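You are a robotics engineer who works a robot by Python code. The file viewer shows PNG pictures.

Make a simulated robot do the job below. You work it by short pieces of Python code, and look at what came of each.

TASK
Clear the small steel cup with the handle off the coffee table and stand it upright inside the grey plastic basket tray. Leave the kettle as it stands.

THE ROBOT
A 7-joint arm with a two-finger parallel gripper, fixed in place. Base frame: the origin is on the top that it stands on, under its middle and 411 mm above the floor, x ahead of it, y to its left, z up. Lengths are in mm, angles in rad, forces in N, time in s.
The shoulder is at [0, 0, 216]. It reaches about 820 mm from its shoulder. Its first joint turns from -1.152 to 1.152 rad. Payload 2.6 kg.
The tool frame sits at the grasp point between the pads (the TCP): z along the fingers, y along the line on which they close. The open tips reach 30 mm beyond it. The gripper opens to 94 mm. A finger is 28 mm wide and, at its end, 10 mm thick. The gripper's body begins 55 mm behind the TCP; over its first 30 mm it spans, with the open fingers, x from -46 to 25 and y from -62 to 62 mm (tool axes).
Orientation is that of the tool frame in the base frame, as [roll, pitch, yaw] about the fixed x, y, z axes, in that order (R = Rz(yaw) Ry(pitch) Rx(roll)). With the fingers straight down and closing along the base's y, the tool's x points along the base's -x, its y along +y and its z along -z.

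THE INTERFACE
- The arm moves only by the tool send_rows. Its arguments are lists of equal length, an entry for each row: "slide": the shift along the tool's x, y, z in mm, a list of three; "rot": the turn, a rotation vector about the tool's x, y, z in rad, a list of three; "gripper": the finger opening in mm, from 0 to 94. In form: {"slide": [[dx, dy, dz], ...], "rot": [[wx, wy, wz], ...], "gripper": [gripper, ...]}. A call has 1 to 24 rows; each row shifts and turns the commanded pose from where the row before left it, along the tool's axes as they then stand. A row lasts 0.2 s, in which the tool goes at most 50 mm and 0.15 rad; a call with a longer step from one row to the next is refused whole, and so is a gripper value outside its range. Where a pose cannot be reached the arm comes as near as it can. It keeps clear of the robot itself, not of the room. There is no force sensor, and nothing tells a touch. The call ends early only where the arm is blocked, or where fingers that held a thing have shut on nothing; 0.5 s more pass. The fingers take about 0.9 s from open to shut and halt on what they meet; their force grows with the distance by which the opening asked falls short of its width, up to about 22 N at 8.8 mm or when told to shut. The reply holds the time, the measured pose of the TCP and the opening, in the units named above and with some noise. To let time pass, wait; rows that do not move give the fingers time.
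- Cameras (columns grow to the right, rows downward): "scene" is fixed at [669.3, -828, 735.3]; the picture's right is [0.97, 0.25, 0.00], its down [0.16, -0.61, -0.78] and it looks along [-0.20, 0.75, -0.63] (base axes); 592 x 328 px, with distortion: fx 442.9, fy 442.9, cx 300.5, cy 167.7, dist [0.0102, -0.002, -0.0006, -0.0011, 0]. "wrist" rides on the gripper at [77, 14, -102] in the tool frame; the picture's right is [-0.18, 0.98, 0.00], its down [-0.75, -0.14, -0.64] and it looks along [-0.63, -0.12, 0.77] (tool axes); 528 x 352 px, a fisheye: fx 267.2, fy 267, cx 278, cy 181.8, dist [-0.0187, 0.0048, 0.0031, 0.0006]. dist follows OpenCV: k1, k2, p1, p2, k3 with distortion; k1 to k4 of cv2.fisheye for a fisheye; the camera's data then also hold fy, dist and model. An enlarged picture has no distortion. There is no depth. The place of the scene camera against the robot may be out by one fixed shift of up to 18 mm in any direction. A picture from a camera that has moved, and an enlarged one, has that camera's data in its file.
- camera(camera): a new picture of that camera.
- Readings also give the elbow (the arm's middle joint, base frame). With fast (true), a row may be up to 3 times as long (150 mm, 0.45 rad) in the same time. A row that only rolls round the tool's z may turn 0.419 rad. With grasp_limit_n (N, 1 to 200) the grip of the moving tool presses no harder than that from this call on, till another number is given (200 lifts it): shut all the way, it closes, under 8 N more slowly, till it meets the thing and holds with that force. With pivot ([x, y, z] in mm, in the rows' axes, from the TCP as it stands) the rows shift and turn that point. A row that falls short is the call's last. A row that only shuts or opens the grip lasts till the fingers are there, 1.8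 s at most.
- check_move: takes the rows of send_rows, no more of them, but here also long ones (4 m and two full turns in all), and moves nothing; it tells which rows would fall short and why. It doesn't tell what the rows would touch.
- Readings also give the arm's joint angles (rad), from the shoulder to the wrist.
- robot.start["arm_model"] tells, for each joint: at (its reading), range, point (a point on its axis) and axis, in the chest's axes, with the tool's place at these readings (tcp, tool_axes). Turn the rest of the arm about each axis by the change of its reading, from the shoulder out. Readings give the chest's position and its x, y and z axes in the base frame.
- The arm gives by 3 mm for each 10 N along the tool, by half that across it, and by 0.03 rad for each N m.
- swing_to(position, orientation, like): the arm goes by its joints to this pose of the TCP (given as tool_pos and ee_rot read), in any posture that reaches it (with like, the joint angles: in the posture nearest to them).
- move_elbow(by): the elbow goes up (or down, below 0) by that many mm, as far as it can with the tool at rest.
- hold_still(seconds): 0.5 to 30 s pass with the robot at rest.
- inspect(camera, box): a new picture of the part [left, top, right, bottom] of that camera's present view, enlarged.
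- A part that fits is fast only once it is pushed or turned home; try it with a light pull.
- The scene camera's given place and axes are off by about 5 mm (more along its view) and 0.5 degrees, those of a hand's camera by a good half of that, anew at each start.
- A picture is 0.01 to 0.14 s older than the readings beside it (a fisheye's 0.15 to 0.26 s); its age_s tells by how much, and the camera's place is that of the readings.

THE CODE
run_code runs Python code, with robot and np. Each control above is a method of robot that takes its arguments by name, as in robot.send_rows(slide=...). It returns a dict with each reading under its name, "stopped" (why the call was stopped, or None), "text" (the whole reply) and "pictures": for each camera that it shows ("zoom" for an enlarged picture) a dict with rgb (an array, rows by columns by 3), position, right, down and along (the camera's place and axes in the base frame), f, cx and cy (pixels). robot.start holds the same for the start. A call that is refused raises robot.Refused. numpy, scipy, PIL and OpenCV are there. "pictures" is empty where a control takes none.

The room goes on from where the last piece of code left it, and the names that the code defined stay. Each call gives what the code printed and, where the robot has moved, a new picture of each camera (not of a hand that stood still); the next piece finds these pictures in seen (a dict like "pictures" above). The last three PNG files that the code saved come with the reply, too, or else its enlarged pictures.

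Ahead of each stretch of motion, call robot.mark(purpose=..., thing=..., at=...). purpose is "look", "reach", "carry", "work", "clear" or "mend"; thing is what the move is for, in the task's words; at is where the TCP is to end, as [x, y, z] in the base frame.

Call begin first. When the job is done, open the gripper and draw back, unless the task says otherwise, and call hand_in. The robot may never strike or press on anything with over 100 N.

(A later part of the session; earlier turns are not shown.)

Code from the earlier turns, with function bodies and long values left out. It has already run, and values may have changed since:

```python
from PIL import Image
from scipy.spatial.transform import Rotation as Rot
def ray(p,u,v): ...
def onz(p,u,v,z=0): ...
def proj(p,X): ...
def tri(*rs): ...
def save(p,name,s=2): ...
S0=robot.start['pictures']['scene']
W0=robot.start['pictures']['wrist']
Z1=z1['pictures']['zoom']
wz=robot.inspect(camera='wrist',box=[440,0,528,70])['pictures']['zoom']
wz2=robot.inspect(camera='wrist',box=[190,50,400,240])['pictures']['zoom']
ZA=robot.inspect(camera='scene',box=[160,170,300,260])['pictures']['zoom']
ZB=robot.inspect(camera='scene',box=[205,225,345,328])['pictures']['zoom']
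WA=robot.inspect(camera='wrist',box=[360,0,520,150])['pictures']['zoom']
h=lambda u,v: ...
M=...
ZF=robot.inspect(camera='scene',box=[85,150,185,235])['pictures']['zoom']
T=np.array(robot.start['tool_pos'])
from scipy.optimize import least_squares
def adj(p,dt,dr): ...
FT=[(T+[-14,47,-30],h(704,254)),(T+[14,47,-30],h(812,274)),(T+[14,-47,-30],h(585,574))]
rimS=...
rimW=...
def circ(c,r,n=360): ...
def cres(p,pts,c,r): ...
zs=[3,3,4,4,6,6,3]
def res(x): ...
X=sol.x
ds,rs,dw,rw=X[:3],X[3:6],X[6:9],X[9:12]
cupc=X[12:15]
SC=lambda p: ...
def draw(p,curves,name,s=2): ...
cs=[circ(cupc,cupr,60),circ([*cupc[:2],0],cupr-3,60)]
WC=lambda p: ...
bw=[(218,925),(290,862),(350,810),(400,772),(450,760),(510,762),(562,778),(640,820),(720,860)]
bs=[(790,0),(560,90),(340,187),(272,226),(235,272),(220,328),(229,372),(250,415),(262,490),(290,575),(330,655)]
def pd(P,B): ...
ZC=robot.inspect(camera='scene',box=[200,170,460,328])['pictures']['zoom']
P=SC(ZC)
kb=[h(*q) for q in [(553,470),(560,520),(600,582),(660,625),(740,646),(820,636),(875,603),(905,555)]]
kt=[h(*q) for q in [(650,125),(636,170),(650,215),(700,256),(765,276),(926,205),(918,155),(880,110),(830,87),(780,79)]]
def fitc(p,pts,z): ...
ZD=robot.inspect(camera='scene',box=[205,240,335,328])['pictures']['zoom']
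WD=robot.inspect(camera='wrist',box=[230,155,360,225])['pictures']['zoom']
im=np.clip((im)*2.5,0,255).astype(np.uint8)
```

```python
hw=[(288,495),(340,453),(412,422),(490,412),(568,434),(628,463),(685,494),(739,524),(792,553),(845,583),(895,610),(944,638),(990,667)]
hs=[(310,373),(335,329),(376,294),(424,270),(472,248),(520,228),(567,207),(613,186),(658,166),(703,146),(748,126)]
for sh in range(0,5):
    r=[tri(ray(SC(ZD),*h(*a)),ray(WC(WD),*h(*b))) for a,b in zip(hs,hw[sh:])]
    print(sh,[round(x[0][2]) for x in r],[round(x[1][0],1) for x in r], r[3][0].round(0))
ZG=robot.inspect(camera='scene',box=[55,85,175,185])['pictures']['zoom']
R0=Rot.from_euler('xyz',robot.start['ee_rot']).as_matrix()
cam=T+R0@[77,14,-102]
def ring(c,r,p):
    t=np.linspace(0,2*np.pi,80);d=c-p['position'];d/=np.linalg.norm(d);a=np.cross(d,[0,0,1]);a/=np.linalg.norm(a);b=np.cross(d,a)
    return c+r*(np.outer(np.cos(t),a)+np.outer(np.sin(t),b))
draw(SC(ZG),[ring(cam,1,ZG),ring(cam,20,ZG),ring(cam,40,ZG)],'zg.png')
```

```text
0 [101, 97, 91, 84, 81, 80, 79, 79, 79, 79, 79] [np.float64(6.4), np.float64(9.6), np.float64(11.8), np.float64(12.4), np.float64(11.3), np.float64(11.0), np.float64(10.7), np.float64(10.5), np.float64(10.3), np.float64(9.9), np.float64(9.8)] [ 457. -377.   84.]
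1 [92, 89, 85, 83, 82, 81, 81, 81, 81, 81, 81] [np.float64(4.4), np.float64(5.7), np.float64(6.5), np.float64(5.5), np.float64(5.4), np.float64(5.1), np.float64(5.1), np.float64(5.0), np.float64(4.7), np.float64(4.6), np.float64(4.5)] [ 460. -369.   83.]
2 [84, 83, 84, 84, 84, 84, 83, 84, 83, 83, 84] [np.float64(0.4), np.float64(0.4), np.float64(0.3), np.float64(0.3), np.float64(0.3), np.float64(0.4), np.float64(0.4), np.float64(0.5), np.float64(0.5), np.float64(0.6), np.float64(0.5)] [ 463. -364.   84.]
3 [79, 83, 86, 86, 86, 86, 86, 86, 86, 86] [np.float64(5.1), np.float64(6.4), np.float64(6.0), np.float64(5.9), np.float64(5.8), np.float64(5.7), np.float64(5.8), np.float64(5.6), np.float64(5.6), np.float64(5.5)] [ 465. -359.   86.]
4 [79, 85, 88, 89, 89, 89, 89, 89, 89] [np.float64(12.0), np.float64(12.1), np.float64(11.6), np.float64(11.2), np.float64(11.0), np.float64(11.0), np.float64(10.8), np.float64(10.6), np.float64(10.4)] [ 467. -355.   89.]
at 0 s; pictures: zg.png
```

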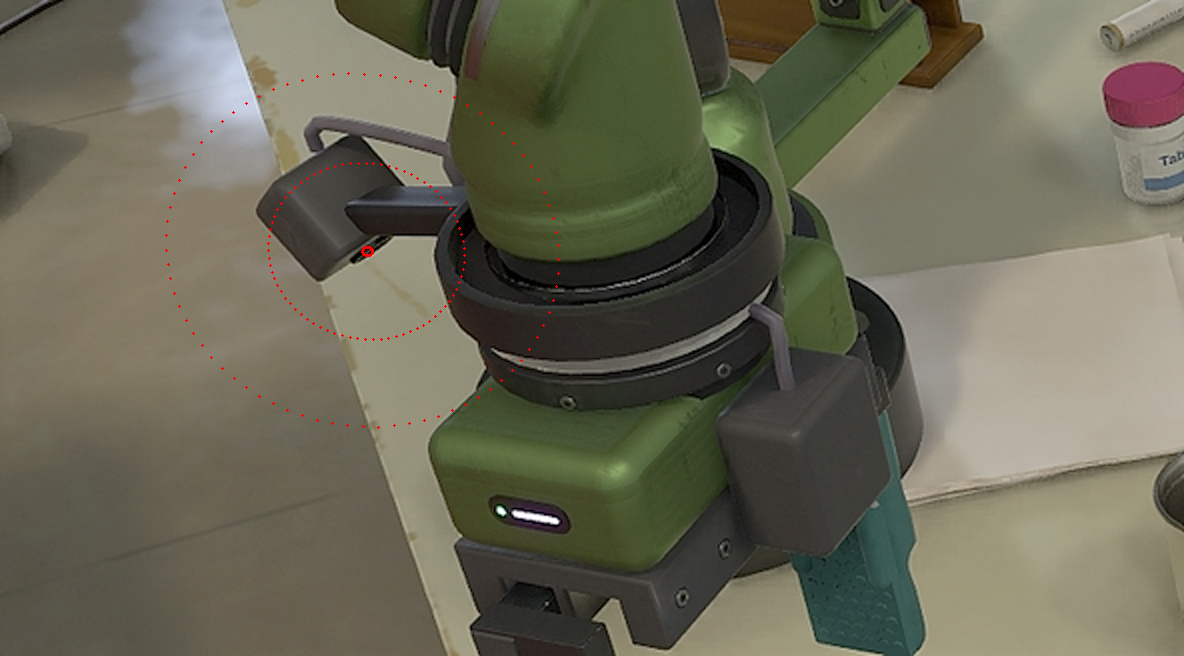

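```python
from scipy.spatial.transform import Slerp
def RR(phi,t):
    phi,t=np.radians([phi,t])
    z=np.array([np.sin(t)*np.cos(phi),np.sin(t)*np.sin(phi),-np.cos(t)]);y=np.array([-np.sin(phi),np.cos(phi),0])
    return np.stack([np.cross(y,z),y,z],1)
def rows(poses,p0,R0,g):
    sl,ro=[],[]
    for p,R in poses:
        sl.append((R0.T@(p-p0)).round(3).tolist());ro.append(Rot.from_matrix(R0.T@R).as_rotvec().round(5).tolist());p0,R0=p,R
    return dict(slide=sl,rot=ro,gripper=list(map(float,g)) if np.ndim(g) else [float(g)]*len(sl))
def bez(P,s):
    P=[np.array(p,float) for p in P]
    while len(P)>1:P=[a+(b-a)*s for a,b in zip(P[:-1],P[1:])]
    return P[0]
def ease(n):
    s=np.arange(1,n+1)/n;return 0.25*s+0.75*(3*s**2-2*s**3)
def mx(r):return np.linalg.norm(r['slide'],axis=1).max().round(1),np.linalg.norm(r['rot'],axis=1).max().round(3)
PHI,TI=62,22
Rg=RR(PHI,TI);fw=np.array([np.cos(np.radians(PHI)),np.sin(np.radians(PHI)),0])
G=np.r_[cupc[:2],46]+4*fw;PG=G-75*Rg[:,2]
p1=[(bez([T,T+[-15,140,0],PG-90*Rg[:,2],PG],s),RR(PHI*s,TI*s)) for s in ease(13)]
r1=rows(p1,T,RR(0,0),94);print(mx(r1))
print(robot.check_move(**r1)['text'])
PL=np.array([535,-407,116.])
full=p1+[(G,Rg),(G+[0,0,90],Rg),(np.array([340,-180,215]),RR(20,TI)),(np.array([450,-340,225]),RR(-25,TI)),(PL+[0,0,100],RR(-44,TI)),(PL-[0,0,8],RR(-44,TI)),(PL-130*RR(-44,TI)[:,2],RR(-44,TI))]
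print(robot.check_move(**rows(full,T,RR(0,0),94))['text'])
print('glass',onz(SC(S0),289,184,0), [onz(SC(S0),288,155,z).round() for z in (70,80,90)])
```

```text
(np.float64(41.7), np.float64(0.121))
every row is in reach
would fall short: row 18 (row 18: the arm is stretched; short by 4.0 mm and 0.017 rad; another posture of the arm reaches the last pose)
glass [439.63823586 -12.74966736   0.        ] [array([431.,  14.,  70.]), array([434.,   2.,  80.]), array([438., -11.,  90.])]
at 0 s; pictures: scene, wrist
```

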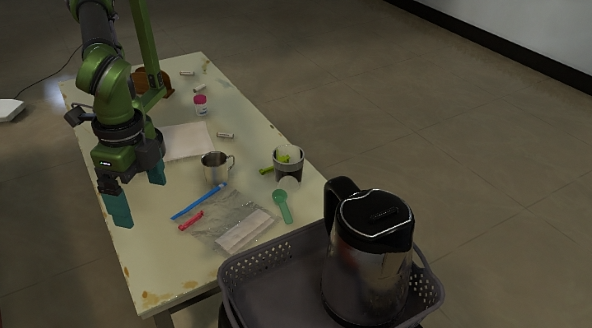

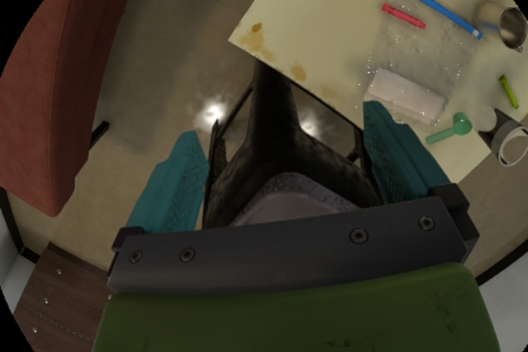

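```python
PHI,TI=62,26
Rg=RR(PHI,TI)
G=np.r_[cupc[:2],46]+5*fw;PG=G-75*Rg[:,2]
p1=[(bez([T,T+[-15,140,0],PG-80*Rg[:,2],PG],s),RR(PHI*s,TI*s)) for s in ease(13)]
r1=rows(p1,T,RR(0,0),94);print(mx(r1),PG,G)
PL=np.array([528,-400,116.])
full=p1+[(G,Rg),(G+[0,0,90],Rg),(np.array([340,-180,210]),RR(20,TI)),(np.array([450,-330,215]),RR(-25,TI)),(PL+[0,0,100],RR(-44,TI)),(PL-[0,0,8],RR(-44,TI)),(PL-130*RR(-44,TI)[:,2],RR(-44,TI))]
print(robot.check_move(**rows(full,T,RR(0,0),94))['text'])
```

```text
(np.float64(41.7), np.float64(0.124)) [245.40718758 -65.64720458 113.40955347] [260.84239663 -36.61779842  46.        ]
every row is in reach
at 0 s; pictures: scene, wrist
```

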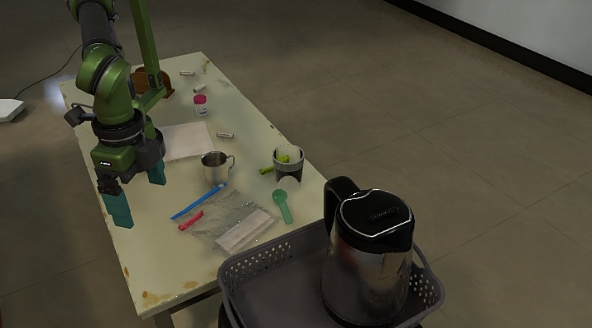

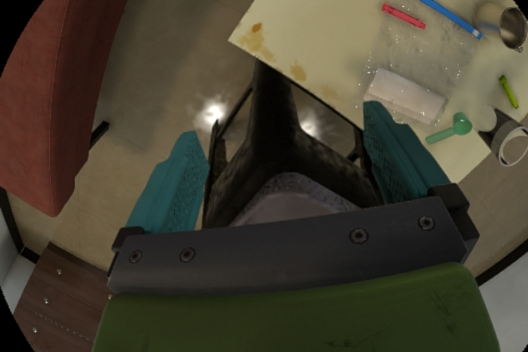

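```python
robot.mark(purpose='reach',thing='small steel cup with the handle',at=G.round(1).tolist())
o=robot.send_rows(**r1);print(o['text'],o['stopped'])
print(Rot.from_matrix(Rg).as_euler('xyz'))
```

```text
clock: 3.0
tool_pos: [246.0, -64.6, 113.1]
ee_rot: [-3.139, 0.453, -2.06]
gripper_width: 94.0
joint angles: [0.648, 0.042, 0.044, 2.456, 0.393, 0.941, -2.423]
elbow: [31.4, -21.3, 523.9]
joints allow a turn about the tool's z of: [5.411, -0.524]
chest position: [0.9, -0.4, 215.6]
chest axes: [[1.0, 0.0, 0.0], [0.0, 1.0, 0.0], [0.0, 0.0, 1.0]] None
[-3.14159265  0.45378561 -2.05948852]
at 3 s; pictures: scene, wrist
```

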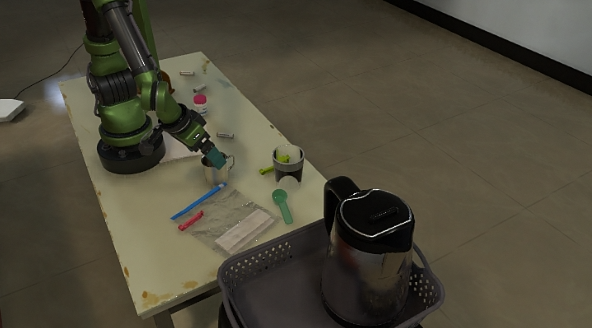

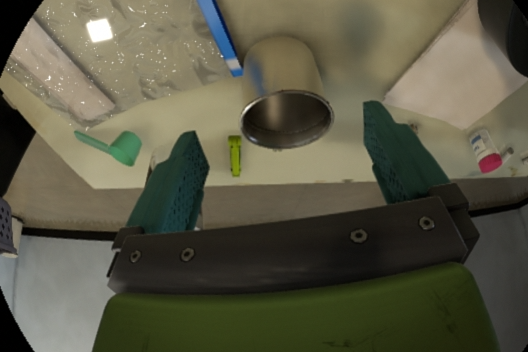

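```python
W1=seen['wrist'];S1=seen['scene']
WE=robot.inspect(camera='wrist',box=[215,25,360,165])['pictures']['zoom']
ZE=robot.inspect(camera='scene',box=[170,120,260,195])['pictures']['zoom']
draw(WE,cs,'a.png');draw(SC(ZE),cs+[np.array([np.array(o['tool_pos'])+Rg@[sx,sy,30] for sx in(-14,14) for sy in (-47,47)])],'b.png')
```

```text
at 3 s; pictures: a.png, b.png
```

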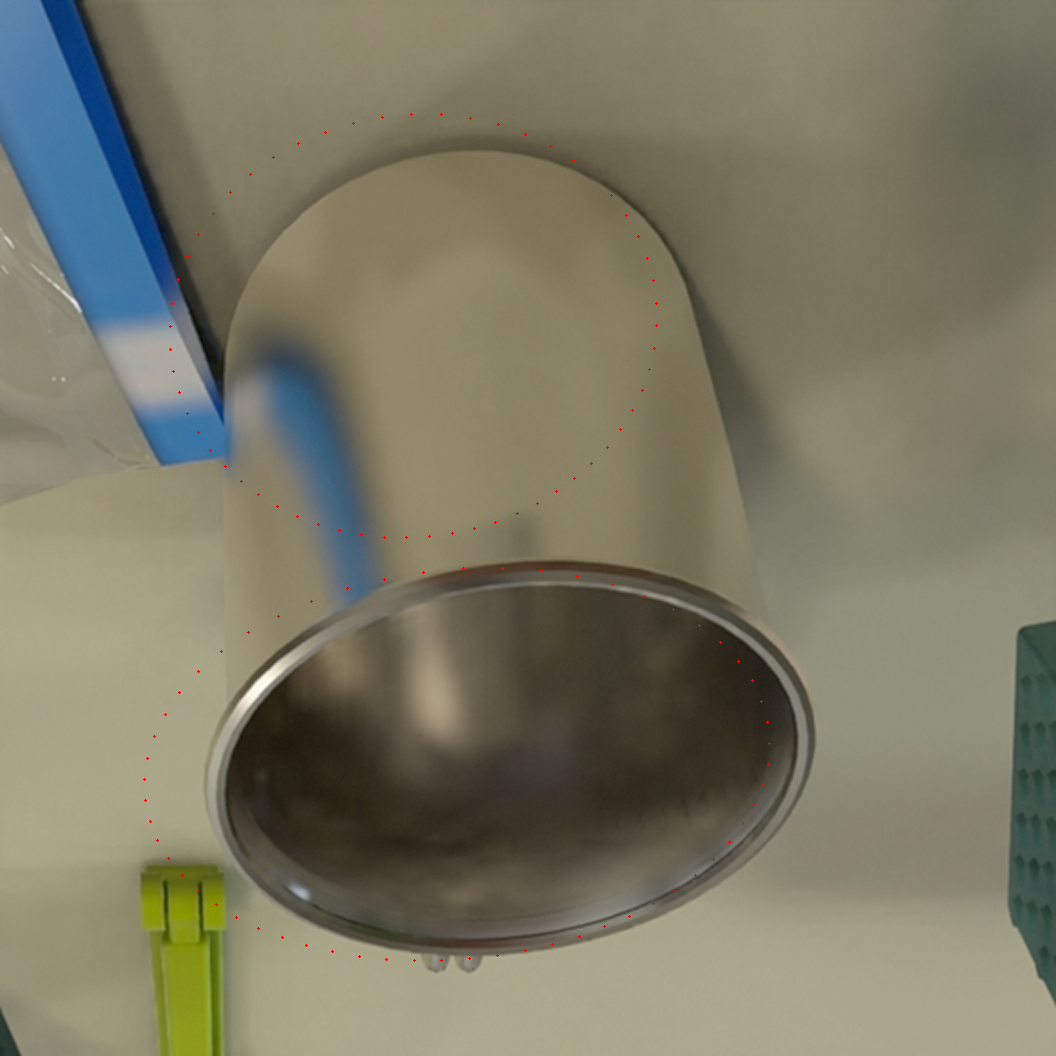

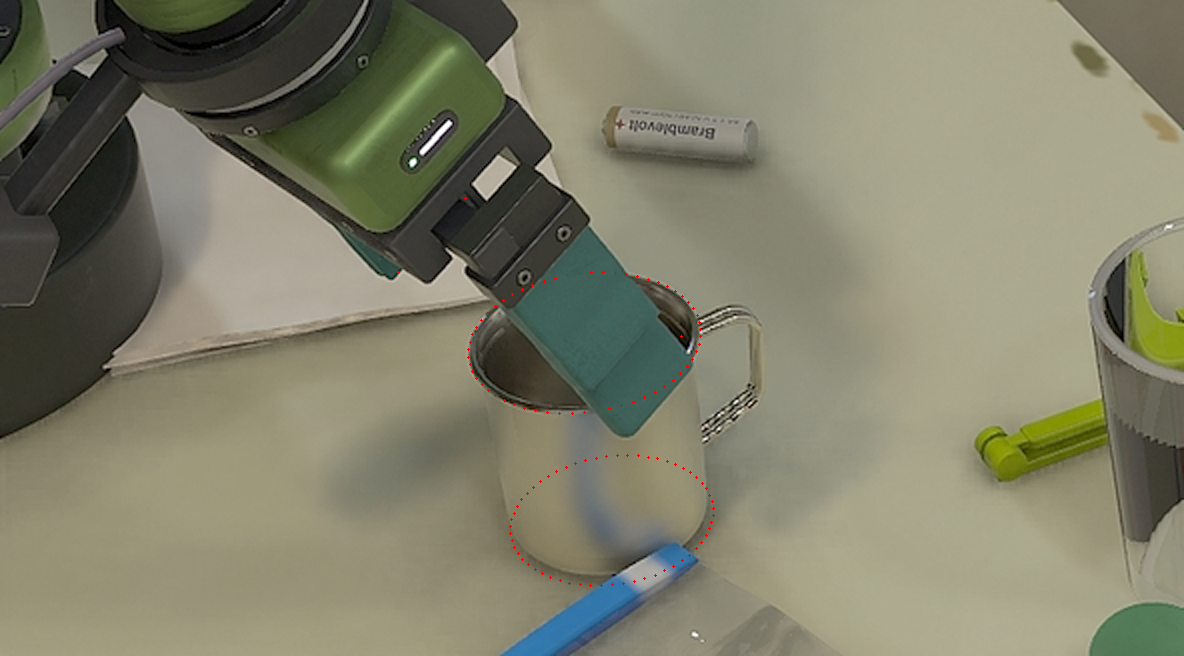

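```python
R1=Rot.from_euler('xyz',o['ee_rot']).as_matrix();T1=np.array(o['tool_pos'])
rimE=[h(*q) for q in [(205,785),(222,712),(280,650),(380,590),(470,566),(560,560),(660,572),(750,612),(800,675),(816,740),(795,815),(730,880),(620,934),(500,955),(400,950),(300,918),(230,858)]]
FW=[([14,47,30],h(823,361)),([-14,47,30],h(817,555)),([14,-47,30],h(59,498)),([-14,-47,30],h(132,662))]
def gap(r1_,r2_):
    n=np.cross(r1_[1],r2_[1]);return (r1_[0]-r2_[0])@n/np.linalg.norm(n)
def res2(x):
    ds,rs,dw,rw=x[:3],x[3:6],x[6:9],x[9:12];c=x[12:15];r=x[15]
    A0=lambda p:adj(p,R0@dw,R0@rw);A1=lambda p:adj(p,R1@dw+x[16:19],R1@rw);S=lambda p:adj(p,ds,rs)
    out=list(ds/11)+list(rs/0.007)+list(dw/2.5)+list(rw/0.005)+list(x[16:19]/1.0)
    for (a,b),z in zip(M,zs):
        ra,rb=ray(S(ZA),*h(*a)),ray(A0(WA),*h(*b))
        out+=[gap(ra,rb),(tri(ra,rb)[0][2]-z)/3]
    for a,b in list(zip(hs,hw[2:]))[::3]: out.append(gap(ray(S(ZD),*h(*a)),ray(A0(WD),*h(*b)))/1.5)
    out+=list((onz(S(S0),139,315)-onz(A0(W0),228.5,39.5))[:2]/3)
    for Xp,q in FT: out+=list((proj(S(ZF),Xp)[0]-q)/4)
    for Xp,q in FW: out+=list((proj(A0(wz2),T+R0@Xp)[0]-q)/4)
    out+=list((proj(S(ZE),T1+R1@[14,47,30])[0]-h(395,277))/3)
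    out+=list(np.array(cres(S(Z1),rimS,c,r))/0.7)+list(np.array(cres(A0(wz),rimW,c,r))/0.7)+list(np.array(cres(A1(WE),rimE,c,r))/0.5)
    return np.array(out)
s2=least_squares(res2,np.r_[X,0,0,0]);X2=s2.x
print(X2[:3].round(1),X2[3:6].round(4),X2[6:9].round(1),X2[9:12].round(4),X2[12:].round(1),s2.cost)
print(s2.fun.round(1))
ds,rs,dwt,rwt=X2[:3],X2[3:6],X2[6:9],X2[9:12];cupc=X2[12:15];cupr=X2[15]
WCr=lambda p,R:adj(p,R@dwt,R@rwt)
print([tri(ray(SC(ZD),*h(*a)),ray(WCr(WD,R0),*h(*b)))[0].round(1) for a,b in list(zip(hs,hw[2:]))[::3]])
cs=[circ(cupc,cupr,60),circ([*cupc[:2],0],cupr-6,60),circ([*cupc[:2],6],cupr-3,60)]
draw(WCr(WE,R1),cs,'a.png')
```

```text
[ 8.3  6.2 -0.9] [-0.001  -0.0013 -0.0066] [-2.  -3.2 -0.3] [ 0.0001  0.0017 -0.0008] [ 2.583e+02 -3.790e+01  6.470e+01  3.230e+01  1.000e-01 -1.300e+00
 -2.000e-01] 19.00310491886055
[ 0.8  0.6 -0.1 -0.1 -0.2 -0.9 -0.8 -1.3 -0.1  0.   0.3 -0.2  0.1 -1.3
 -0.2 -0.1 -0.  -1.   0.2 -0.6  0.3 -0.8  0.4  0.5 -0.4 -0.7 -1.2  0.2
 -0.8 -0.6  0.2  0.3  0.5  1.3 -0.4 -0.4  0.4  0.4  0.5  0.6  0.5 -1.1
  0.1 -1.1  0.8  0.8 -0.6  1.1  0.4  0.1  0.1 -0.3 -0.   0.6  0.4 -0.1
 -1.2 -0.4 -0.   0.5  0.5  0.6 -0.4  0.6  1.1  0.   0.4 -0.3 -0.3 -0.5
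 -0.4  1.4  1.3  0.2 -0.7 -0.1 -0.9 -0.1 -0.5  0.5  0.5  0.3  0.5  0.1
 -1.4 -1.3 -0.   0.3  0.8  0.3  0.1 -0.3 -1. ]
[array([ 447.1, -399.3,   83.5]), array([ 463. , -364. ,   83.1]), array([ 490.4, -336.9,   82.5]), array([ 517.5, -310.1,   82.5])]
at 3 s; pictures: a.png
```

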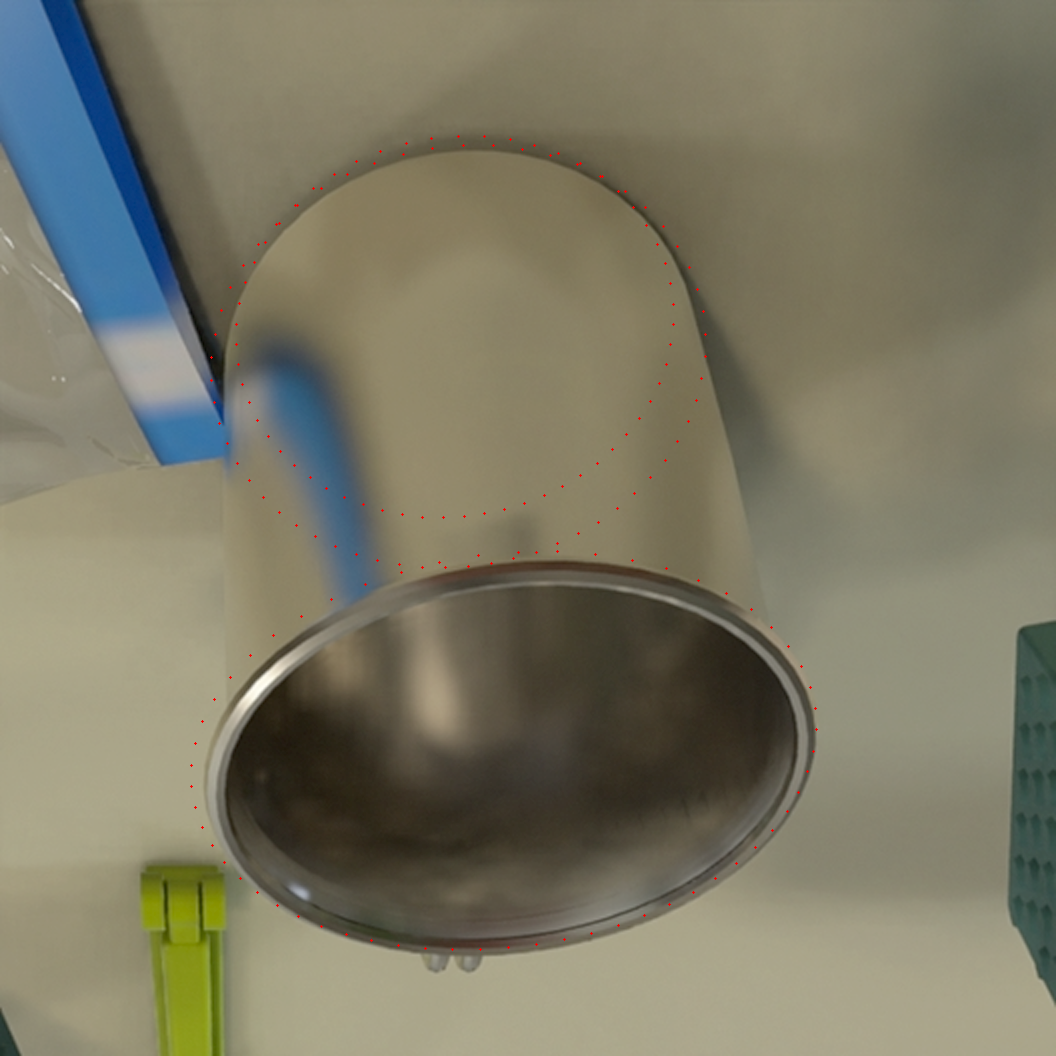

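```python
G=np.array([257.8,-37.0,47])+4*fw
p2=[(PG+(G-PG)*s,Rg) for s in ease(5)]
r2=rows(p2+[(G,Rg)],PG,Rg,[94]*5+[0])
robot.mark(purpose='reach',thing='small steel cup with the handle',at=G.round(1).tolist())
o=robot.send_rows(**r2,grasp_limit_n=20);print(o['text'],o['stopped'],G)
```

```text
clock: 5.6
tool_pos: [258.4, -32.9, 46.3]
ee_rot: [-3.14, 0.451, -2.065]
gripper_width: 63.8
joint angles: [0.597, 0.271, 0.133, 2.515, 0.754, 0.62, -2.543]
elbow: [95.3, -57.6, 505.2]
joints allow a turn about the tool's z of: [6.283, -0.698]
chest position: [0.9, -0.4, 215.6]
chest axes: [[1.0, 0.0, 0.0], [0.0, 1.0, 0.0], [0.0, 0.0, 1.0]] None [259.67788625 -33.46820963  47.        ]
at 6 s; pictures: scene, wrist
```

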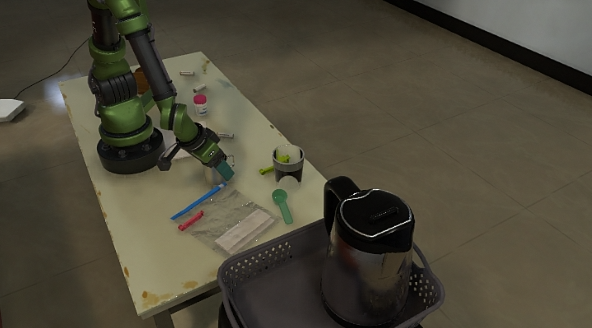

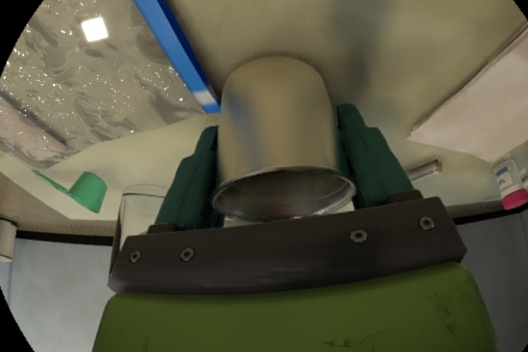

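```python
W2=seen['wrist'];T2=np.array(o['tool_pos']);R2=Rot.from_euler('xyz',o['ee_rot']).as_matrix()
WG=robot.inspect(camera='wrist',box=[195,45,375,225])['pictures']['zoom']
U=np.array([.712,.702,0]);V=np.array([.702,-.712,0])
print('rim',[(round(onz(SC(ZC),*h(*q),132)@U),round(onz(SC(ZC),*h(*q),132)@V)) for q in [(566,203),(185,358),(125,470),(160,580),(1030,580)]], 'kettle',np.array([667,-336,0])@U,np.array([667,-336,0])@V)
PL=np.array([528,-402,117.]);AP=PL+[0,0,50];print(PL@U,PL@V)
ctrl=[G,G+[0,0,170],np.array([330,-170,240]),np.array([470,-340,260]),AP+[0,0,75],AP]
ss=np.linspace(0,1,400);C=np.array([bez(ctrl,s) for s in ss]);L=np.r_[0,np.cumsum(np.linalg.norm(np.diff(C,axis=0),axis=1))]
N=22;p3=[]
for e in ease(N):
    s=np.interp(e*L[-1],L,ss);a=np.clip((e-0.06)/0.86,0,1)
    p3.append((bez(ctrl,s),RR(PHI+(-44-PHI)*a,TI)))
for p,R in p3:print(p.round(0),round(p@U),round(p@V),'cup bottom',round(p[2]-47))
r3=rows(p3,G,Rg,0);print(mx(r3));print(robot.check_move(**r3)['text'])
```

```text
rim [(242, 572), (56, 568), (13, 608), (6, 661), (286, 824)] kettle 239.032 707.466
93.732 656.8799999999999
[260. -34.  56.] 161 206 cup bottom 9
[260. -35.  71.] 161 207 cup bottom 24
[262. -37.  89.] 160 210 cup bottom 42
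[265. -43. 111.] 158 217 cup bottom 64
[271. -54. 134.] 155 228 cup bottom 87
[280. -69. 157.] 151 246 cup bottom 110
[293. -90. 178.] 146 270 cup bottom 131
[ 309. -114.  195.] 140 298 cup bottom 148
[ 327. -141.  208.] 133 330 cup bottom 161
[ 346. -170.  219.] 127 364 cup bottom 172
[ 367. -199.  227.] 122 400 cup bottom 180
[ 388. -229.  233.] 116 435 cup bottom 186
[ 410. -257.  236.] 111 471 cup bottom 189
[ 431. -285.  238.] 107 506 cup bottom 191
[ 452. -312.  237.] 103 540 cup bottom 190
[ 472. -337.  234.] 100 571 cup bottom 187
[ 490. -359.  229.] 97 600 cup bottom 182
[ 506. -377.  219.] 96 624 cup bottom 172
[ 518. -391.  206.] 94 643 cup bottom 159
[ 525. -399.  190.] 94 653 cup bottom 143
[ 528. -402.  176.] 94 656 cup bottom 129
[ 528. -402.  167.] 94 657 cup bottom 120
(np.float64(36.8), np.float64(0.134))
every row is in reach
at 6 s; pictures: scene, wrist, 026_zoom.png
```

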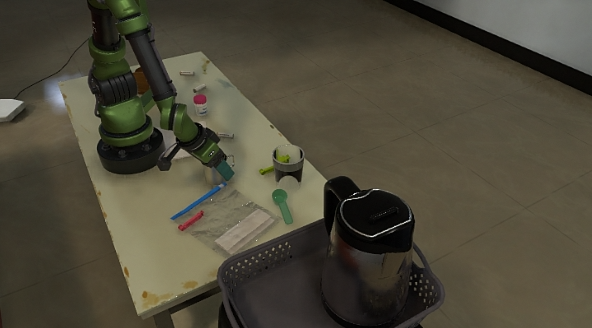

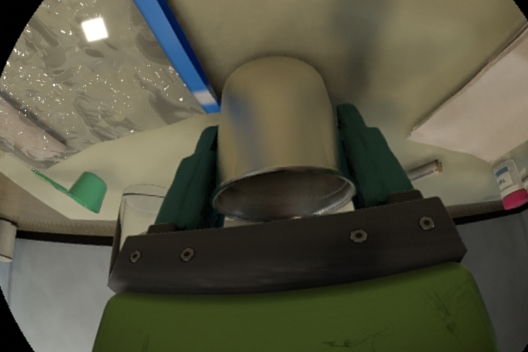

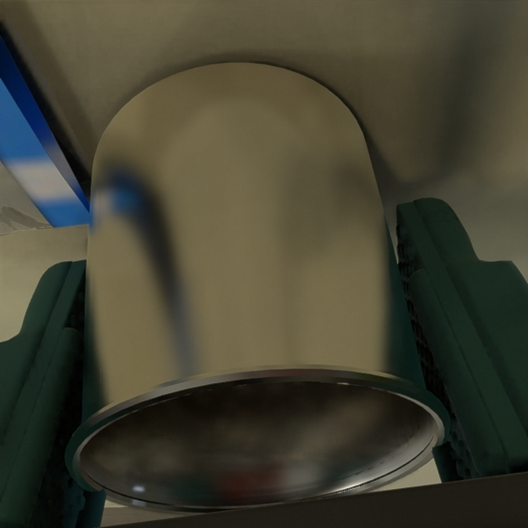

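```python
robot.mark(purpose='carry',thing='small steel cup with the handle',at=PL.tolist())
o=robot.send_rows(**r3);print(o['text'],o['stopped'])
Rp=RR(-44,TI);print(Rot.from_matrix(Rp).as_euler('xyz'))
T3=np.array(o['tool_pos']);R3=Rot.from_euler('xyz',o['ee_rot']).as_matrix()
WH=robot.inspect(camera='wrist',box=[195,45,375,225])['pictures']['zoom']
ZH=robot.inspect(camera='scene',box=[205,200,365,328])['pictures']['zoom']
save(WH,'a.png',1);draw(ZH,[],'b.png')
```

```text
clock: 10.4
tool_pos: [527.8, -400.7, 167.8]
ee_rot: [-3.138, 0.451, 2.38]
gripper_width: 63.6
joint angles: [0.529, 0.951, -0.255, 0.812, -0.12, 1.114, -0.241]
elbow: [224.7, -140.9, 373.1]
joints allow a turn about the tool's z of: [3.665, -2.967]
chest position: [0.9, -0.4, 215.6]
chest axes: [[1.0, 0.0, 0.0], [0.0, 1.0, 0.0], [0.0, 0.0, 1.0]] None
[-3.14159265  0.45378561  2.37364778]
at 10 s; pictures: scene, wrist, a.png, b.png
```

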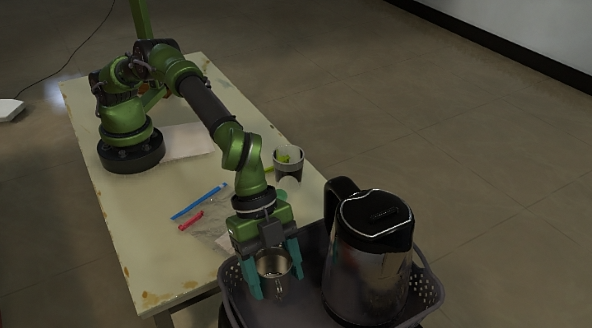

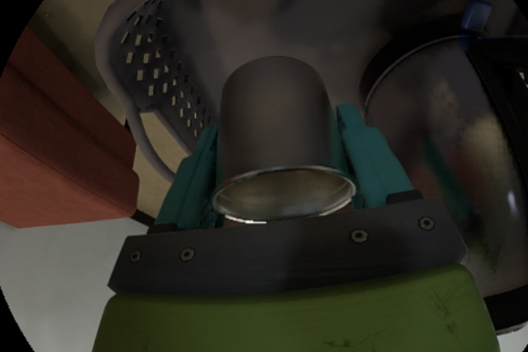

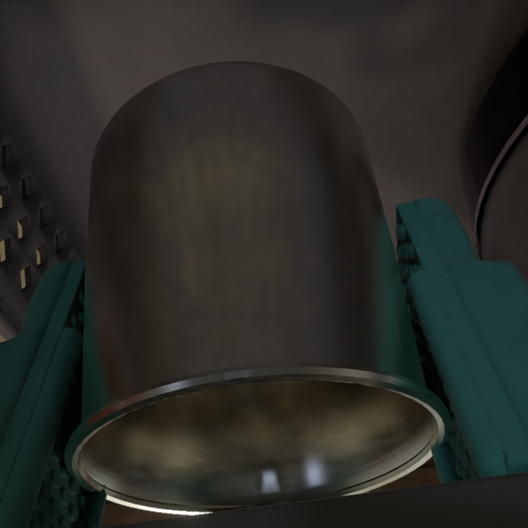

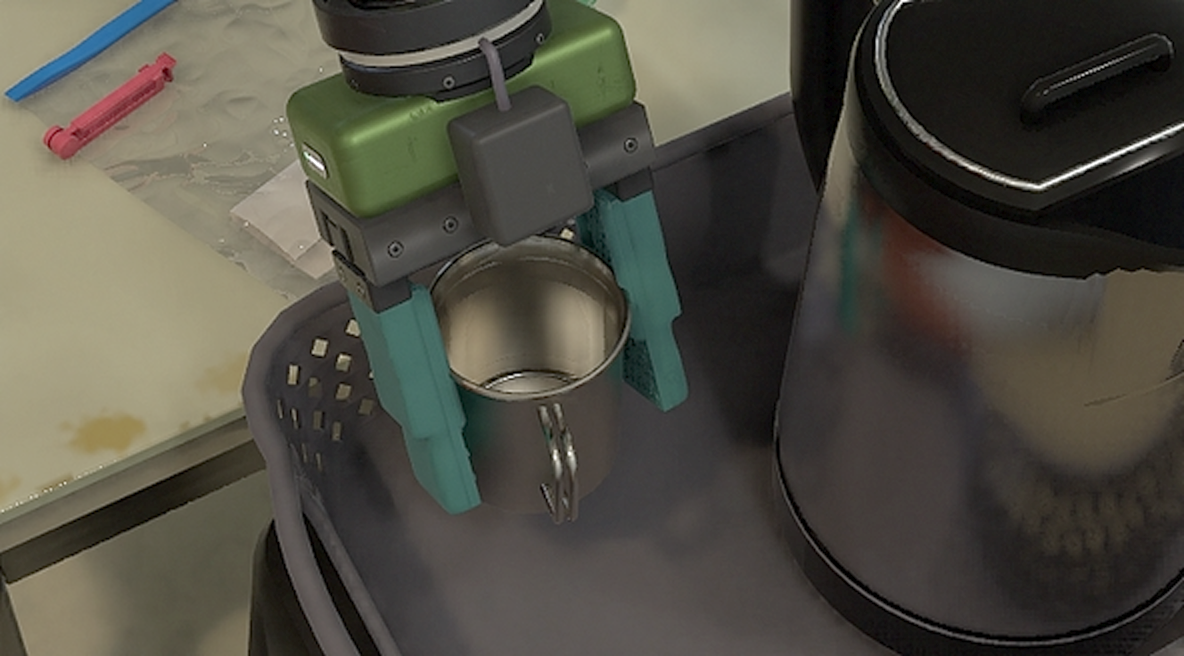

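```python
WK=robot.inspect(camera='wrist',box=[340,0,490,130])['pictures']['zoom']
ZK=robot.inspect(camera='scene',box=[310,262,420,328])['pictures']['zoom']
def bright(p,name,g=0.5,k=1.6):
    im=np.clip(255*(np.asarray(p['rgb'])/255.)**g*k,0,255).astype(np.uint8)
    Image.fromarray(im).resize((im.shape[1]*2,im.shape[0]*2),Image.LANCZOS).save(name)
bright(WK,'a.png');bright(ZK,'b.png');bright(seen['wrist'],'c.png',0.6,1.4);W3=seen['wrist']
```

```text
at 10 s; pictures: a.png, b.png, c.png
```

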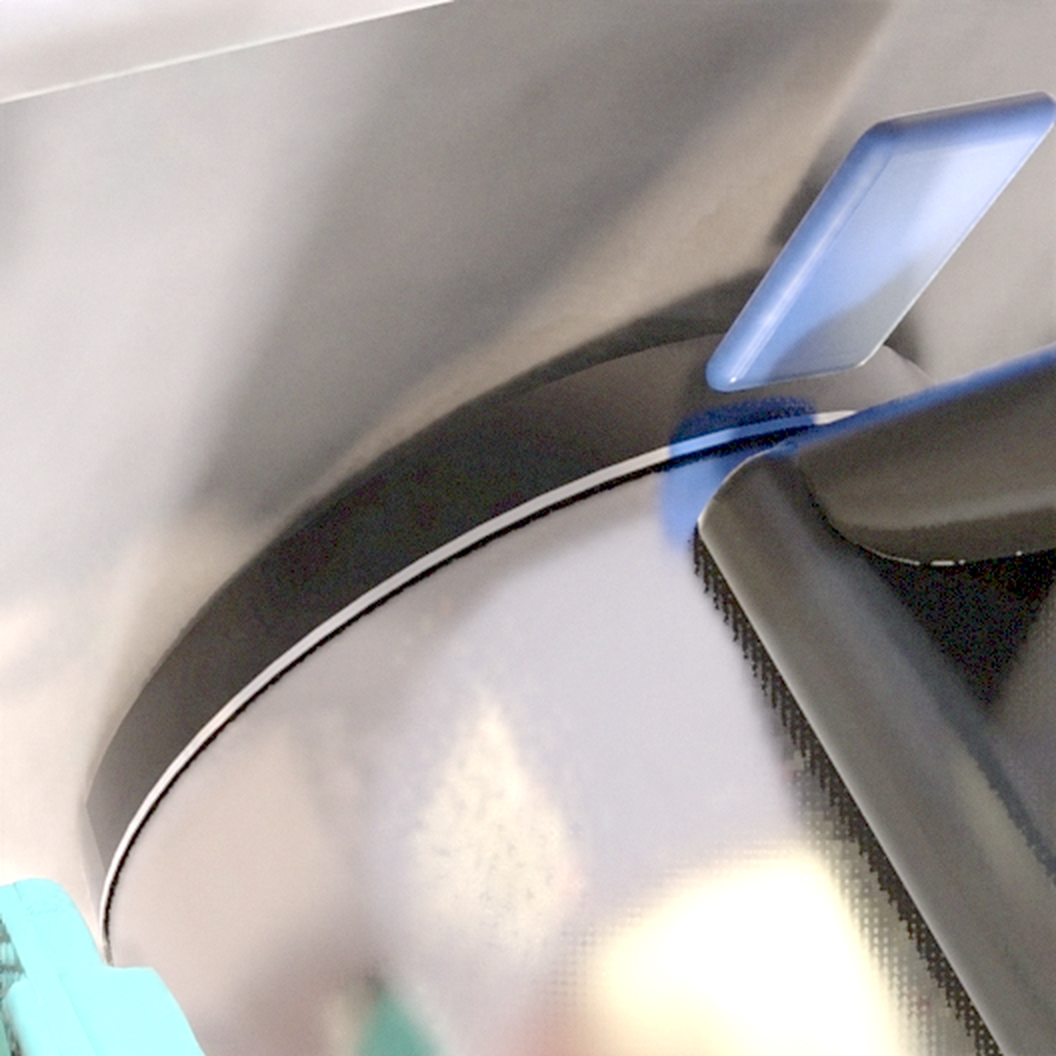

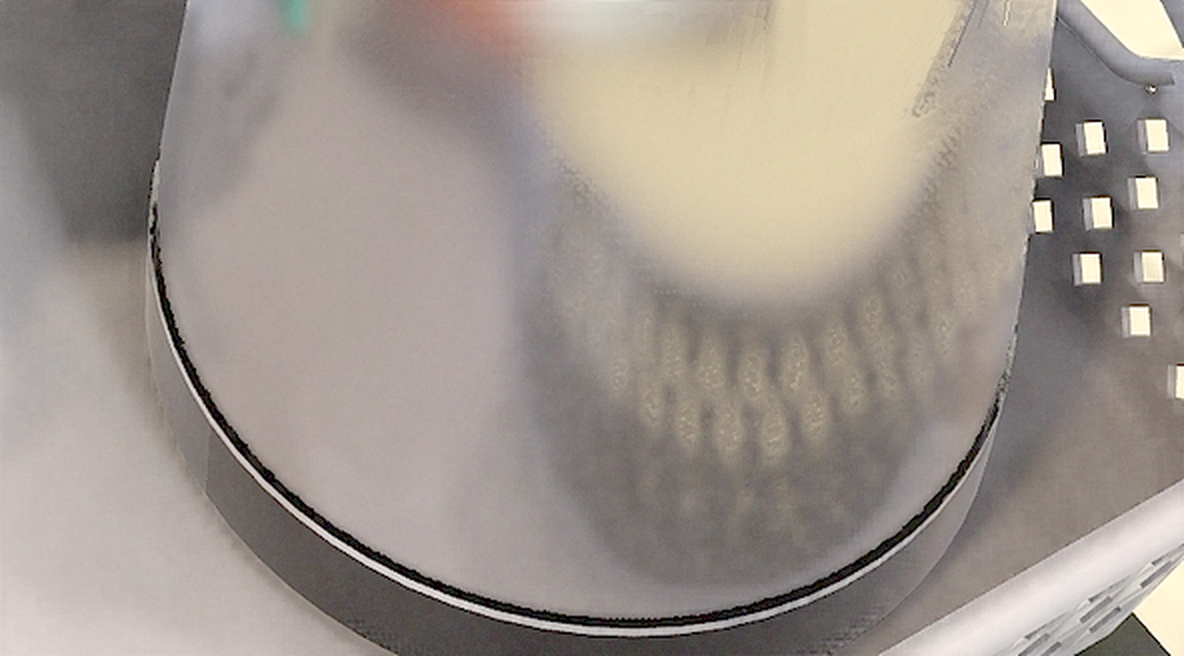

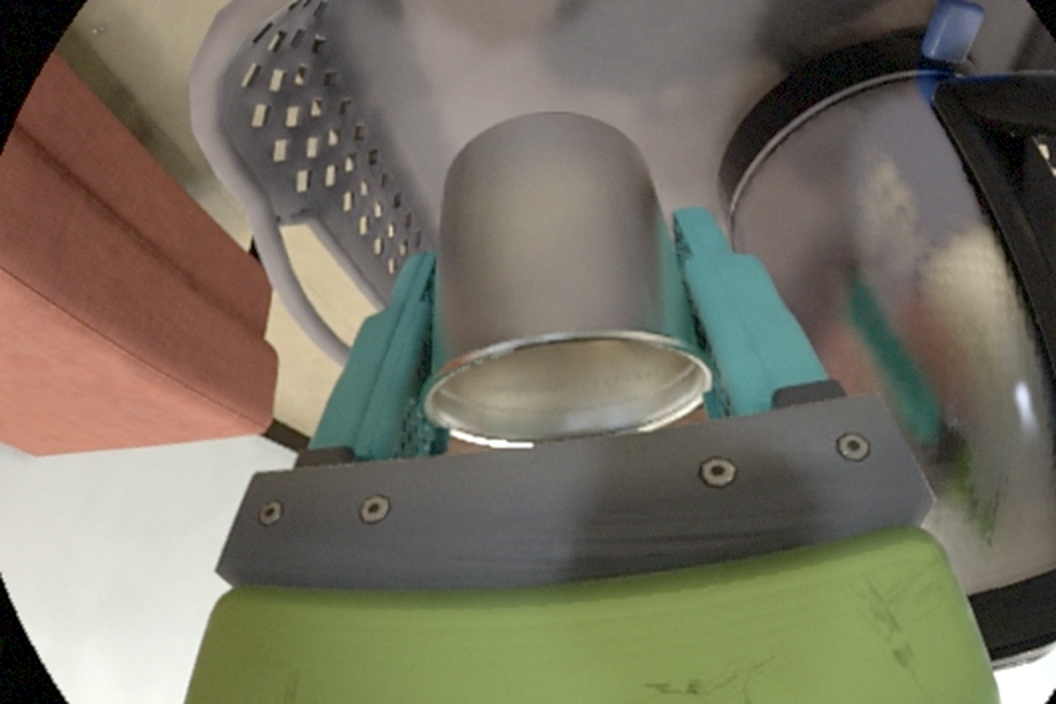

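```python
kW=[h(*q) for q in [(105,910),(130,830),(200,740),(300,648),(400,580),(500,522),(600,477),(700,443),(820,418)]]
kS=[h(*q) for q in [(160,300),(200,400),(280,500),(400,578),(520,620),(640,631),(760,613),(880,562),(960,483)]]
bW=[h(*q) for q in [(88,800),(120,720),(200,610),(300,520),(400,450),(530,390),(600,364),(700,336),(890,348)]]
bS=[h(*q) for q in [(206,492),(250,552),(310,611),(378,654),(845,645),(910,590),(960,525)]]
Pw=WCr(WK,R3);Ps=SC(ZK)
for a,b in((kW,kS),(bW,bS)):
    s=least_squares(lambda x:np.r_[cres(Pw,a,x[:3],x[3]),cres(Ps,b,x[:3],x[3])],[667,-336,85,75]);print(s.x.round(1),s.fun.round(1))
# holes seen from this camera too
print([onz(WCr(W3,R3),*h(*q),83).round(0) for q in [(320,42),(330,78),(345,107),(360,132),(373,157),(385,180)]])
print([(onz(WCr(W3,R3),*h(*q),83)@U).round(0) for q in [(330,78),(360,132),(385,180)]])
# lower outer edge of basket, assuming wall plane through the holes
for q in [(600,416),(800,533),(1050,680)]:
    oo,d=ray(WCr(WD,R0),*h(*q))
    print([ (vv,(oo+d*(vv-oo@V)/(d@V))[2].round(1)) for vv in (582,584,586,588)])
print(np.array([490.4,-336.9,0])@V)
```

```text
[ 669.  -339.9   91.7   75.1] [-1.6 -0.4 -0.6 -0.1 -0.3  0.1  0.2  0.2  0.3  0.3  0.5  0.9  0.5  0.5
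  0.2 -0.2  0.1 -0.5]
[ 668.6 -340.3   68.4   74.4] [-1.7 -1.   0.   0.2  0.5 -0.5 -0.5  0.1  0.8  0.   0.4  1.1  1.2 -0.2
 -0.5 -0.2]
[array([ 453., -407.,   83.]), array([ 461., -419.,   83.]), array([ 470., -428.,   83.]), array([ 478., -436.,   83.]), array([ 487., -445.,   83.]), array([ 495., -454.,   83.])]
[np.float64(34.0), np.float64(34.0), np.float64(34.0)]
[(582, np.float64(77.5)), (584, np.float64(74.0)), (586, np.float64(70.6)), (588, np.float64(67.2))]
[(582, np.float64(78.5)), (584, np.float64(75.1)), (586, np.float64(71.7)), (588, np.float64(68.2))]
[(582, np.float64(80.2)), (584, np.float64(76.8)), (586, np.float64(73.4)), (588, np.float64(70.0))]
584.1335999999999
at 10 s; pictures: none, as the robot has not moved
```

```python
PL=np.array([528,-402,113.])+4*U
p4=[(AP+(PL-AP)*s,Rp) for s in (0.15,0.4,0.63,0.8,0.91,0.97,1)]
robot.mark(purpose='carry',thing='small steel cup with the handle',at=PL.round(1).tolist())
o=robot.send_rows(**rows(p4,AP,Rp,0));print(o['text'],o['stopped'],PL)
WI=robot.inspect(camera='wrist',box=[195,45,375,225])['pictures']['zoom']
ZI=robot.inspect(camera='scene',box=[225,245,335,328])['pictures']['zoom']
bright(WI,'a.png',0.6,1.4);bright(ZI,'b.png',0.6,1.4)
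print([robot.camera(camera='wrist').get('tool_pos') for i in range(4)])
```

```text
clock: 12.4
tool_pos: [531.7, -398.3, 117.0]
ee_rot: [-3.142, 0.46, 2.378]
gripper_width: 63.6
joint angles: [0.522, 0.991, -0.237, 0.902, -0.073, 0.946, -0.187]
elbow: [235.2, -143.1, 364.8]
joints allow a turn about the tool's z of: [3.665, -3.142]
chest position: [0.9, -0.4, 215.6]
chest axes: [[1.0, 0.0, 0.0001], [0.0, 1.0, 0.0], [-0.0001, 0.0, 1.0]] None [ 530.848 -399.192  113.   ]
[None, None, None, None]
at 12 s; pictures: scene, wrist, a.png, b.png
```

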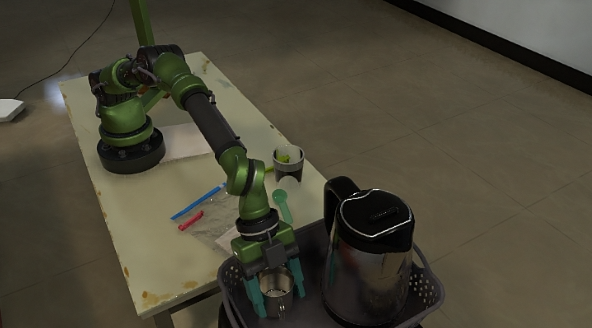

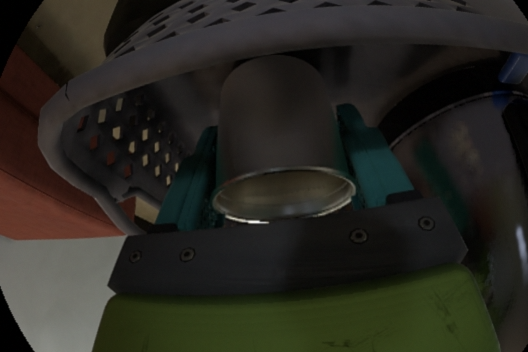

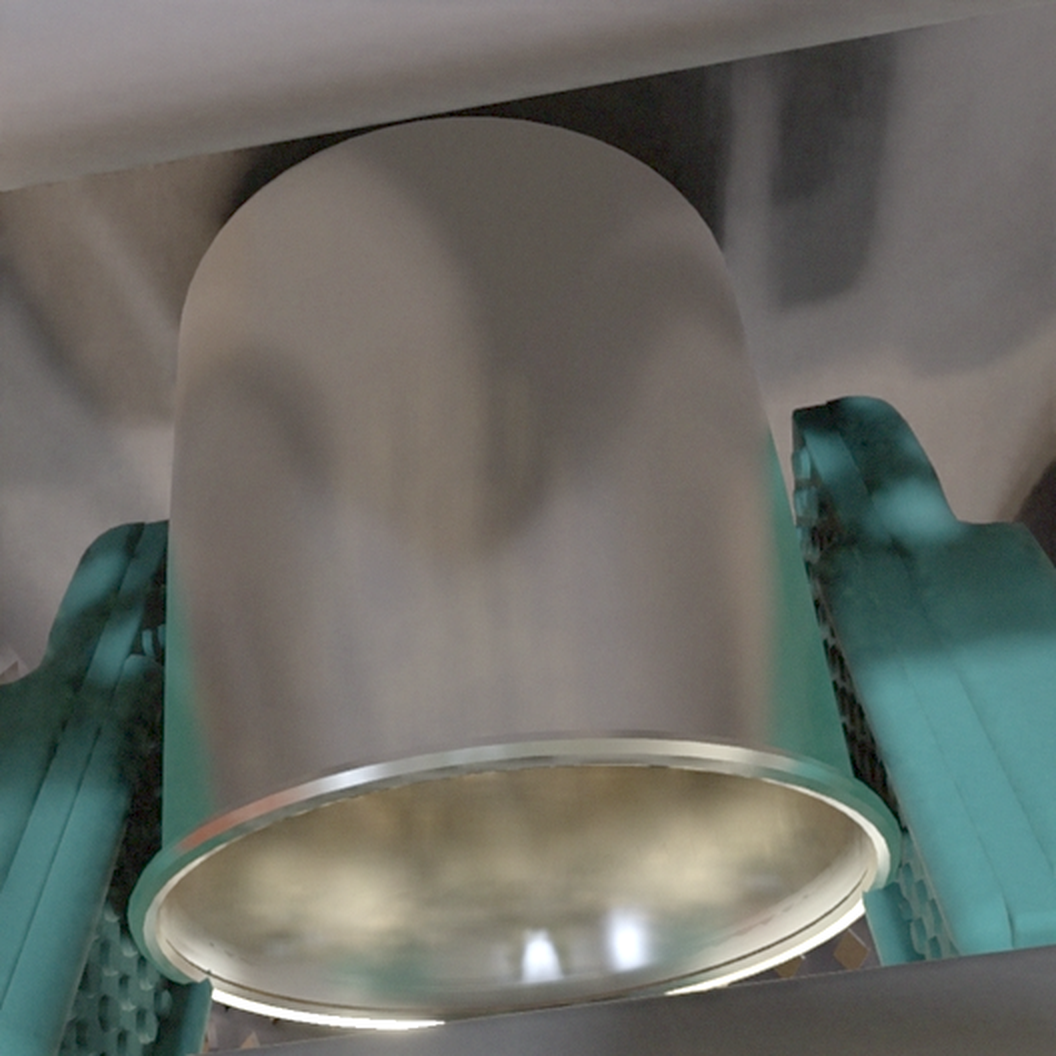

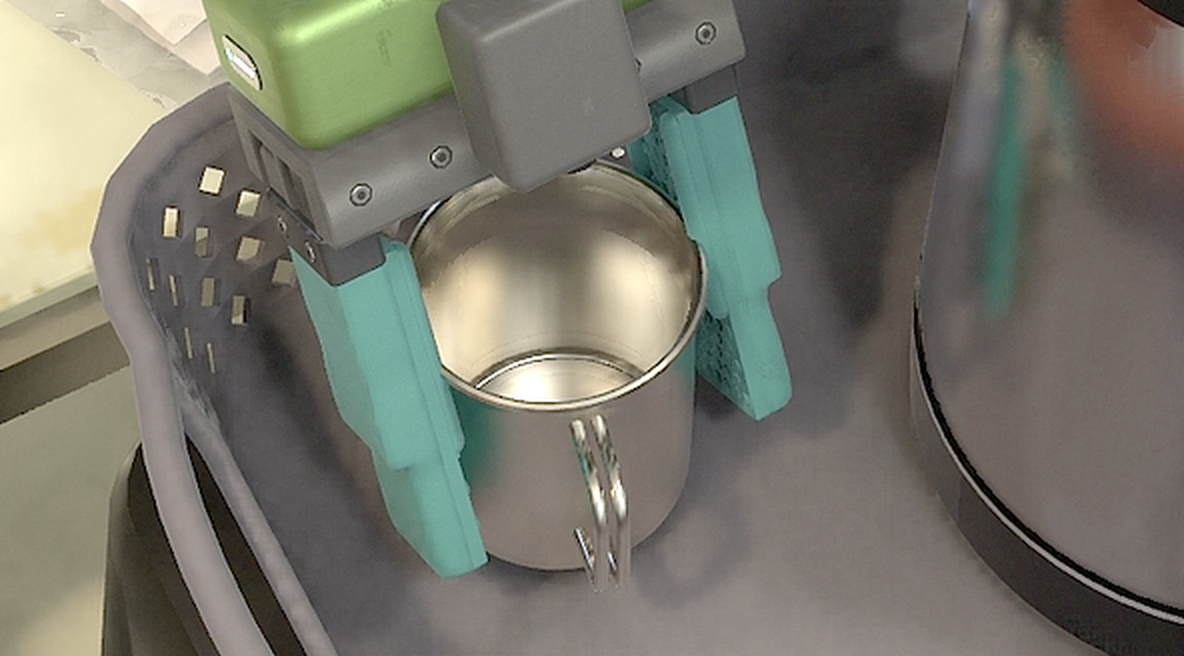

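```python
END=PL-150*Rp[:,2]+[0,0,10]
robot.mark(purpose='clear',thing='small steel cup with the handle',at=END.round(1).tolist())
p5=[(PL,Rp)]+[(PL+(END-PL)*s,Rp) for s in ease(7)]
o=robot.send_rows(**rows(p5,PL,Rp,[82]*5+[94]*3));print(o['text'],o['stopped'])
ZJ=robot.inspect(camera='scene',box=[200,170,460,328])['pictures']['zoom']
cc=np.array([529.,-395.5,135.4])
draw(SC(ZJ),[circ(cc,cupr,40),circ(cc-[0,0,60],cupr-4,40)],'a.png')
d=np.abs(np.asarray(seen['scene']['rgb']).astype(int)-np.asarray(S0['rgb'])).max(2)
Sn=robot.camera(camera='scene')['pictures']['scene']
d=np.abs(np.asarray(Sn['rgb']).astype(int)-np.asarray(S0['rgb'])).max(2)
Image.fromarray(np.clip(d*4,0,255).astype(np.uint8)).resize((1184,656)).save('b.png')
```

```text
clock: 14.8
tool_pos: [483.4, -352.0, 260.4]
ee_rot: [-3.137, 0.455, 2.373]
gripper_width: 93.5
joint angles: [0.442, 0.625, -0.291, 1.1, -0.185, 1.159, -0.236]
elbow: [182.0, -94.9, 451.1]
joints allow a turn about the tool's z of: [4.014, -2.967]
chest position: [0.9, -0.4, 215.6]
chest axes: [[1.0, 0.0, 0.0], [0.0, 1.0, 0.0], [0.0, 0.0, 1.0]] None
at 15 s; pictures: scene, wrist, a.png, b.png
```

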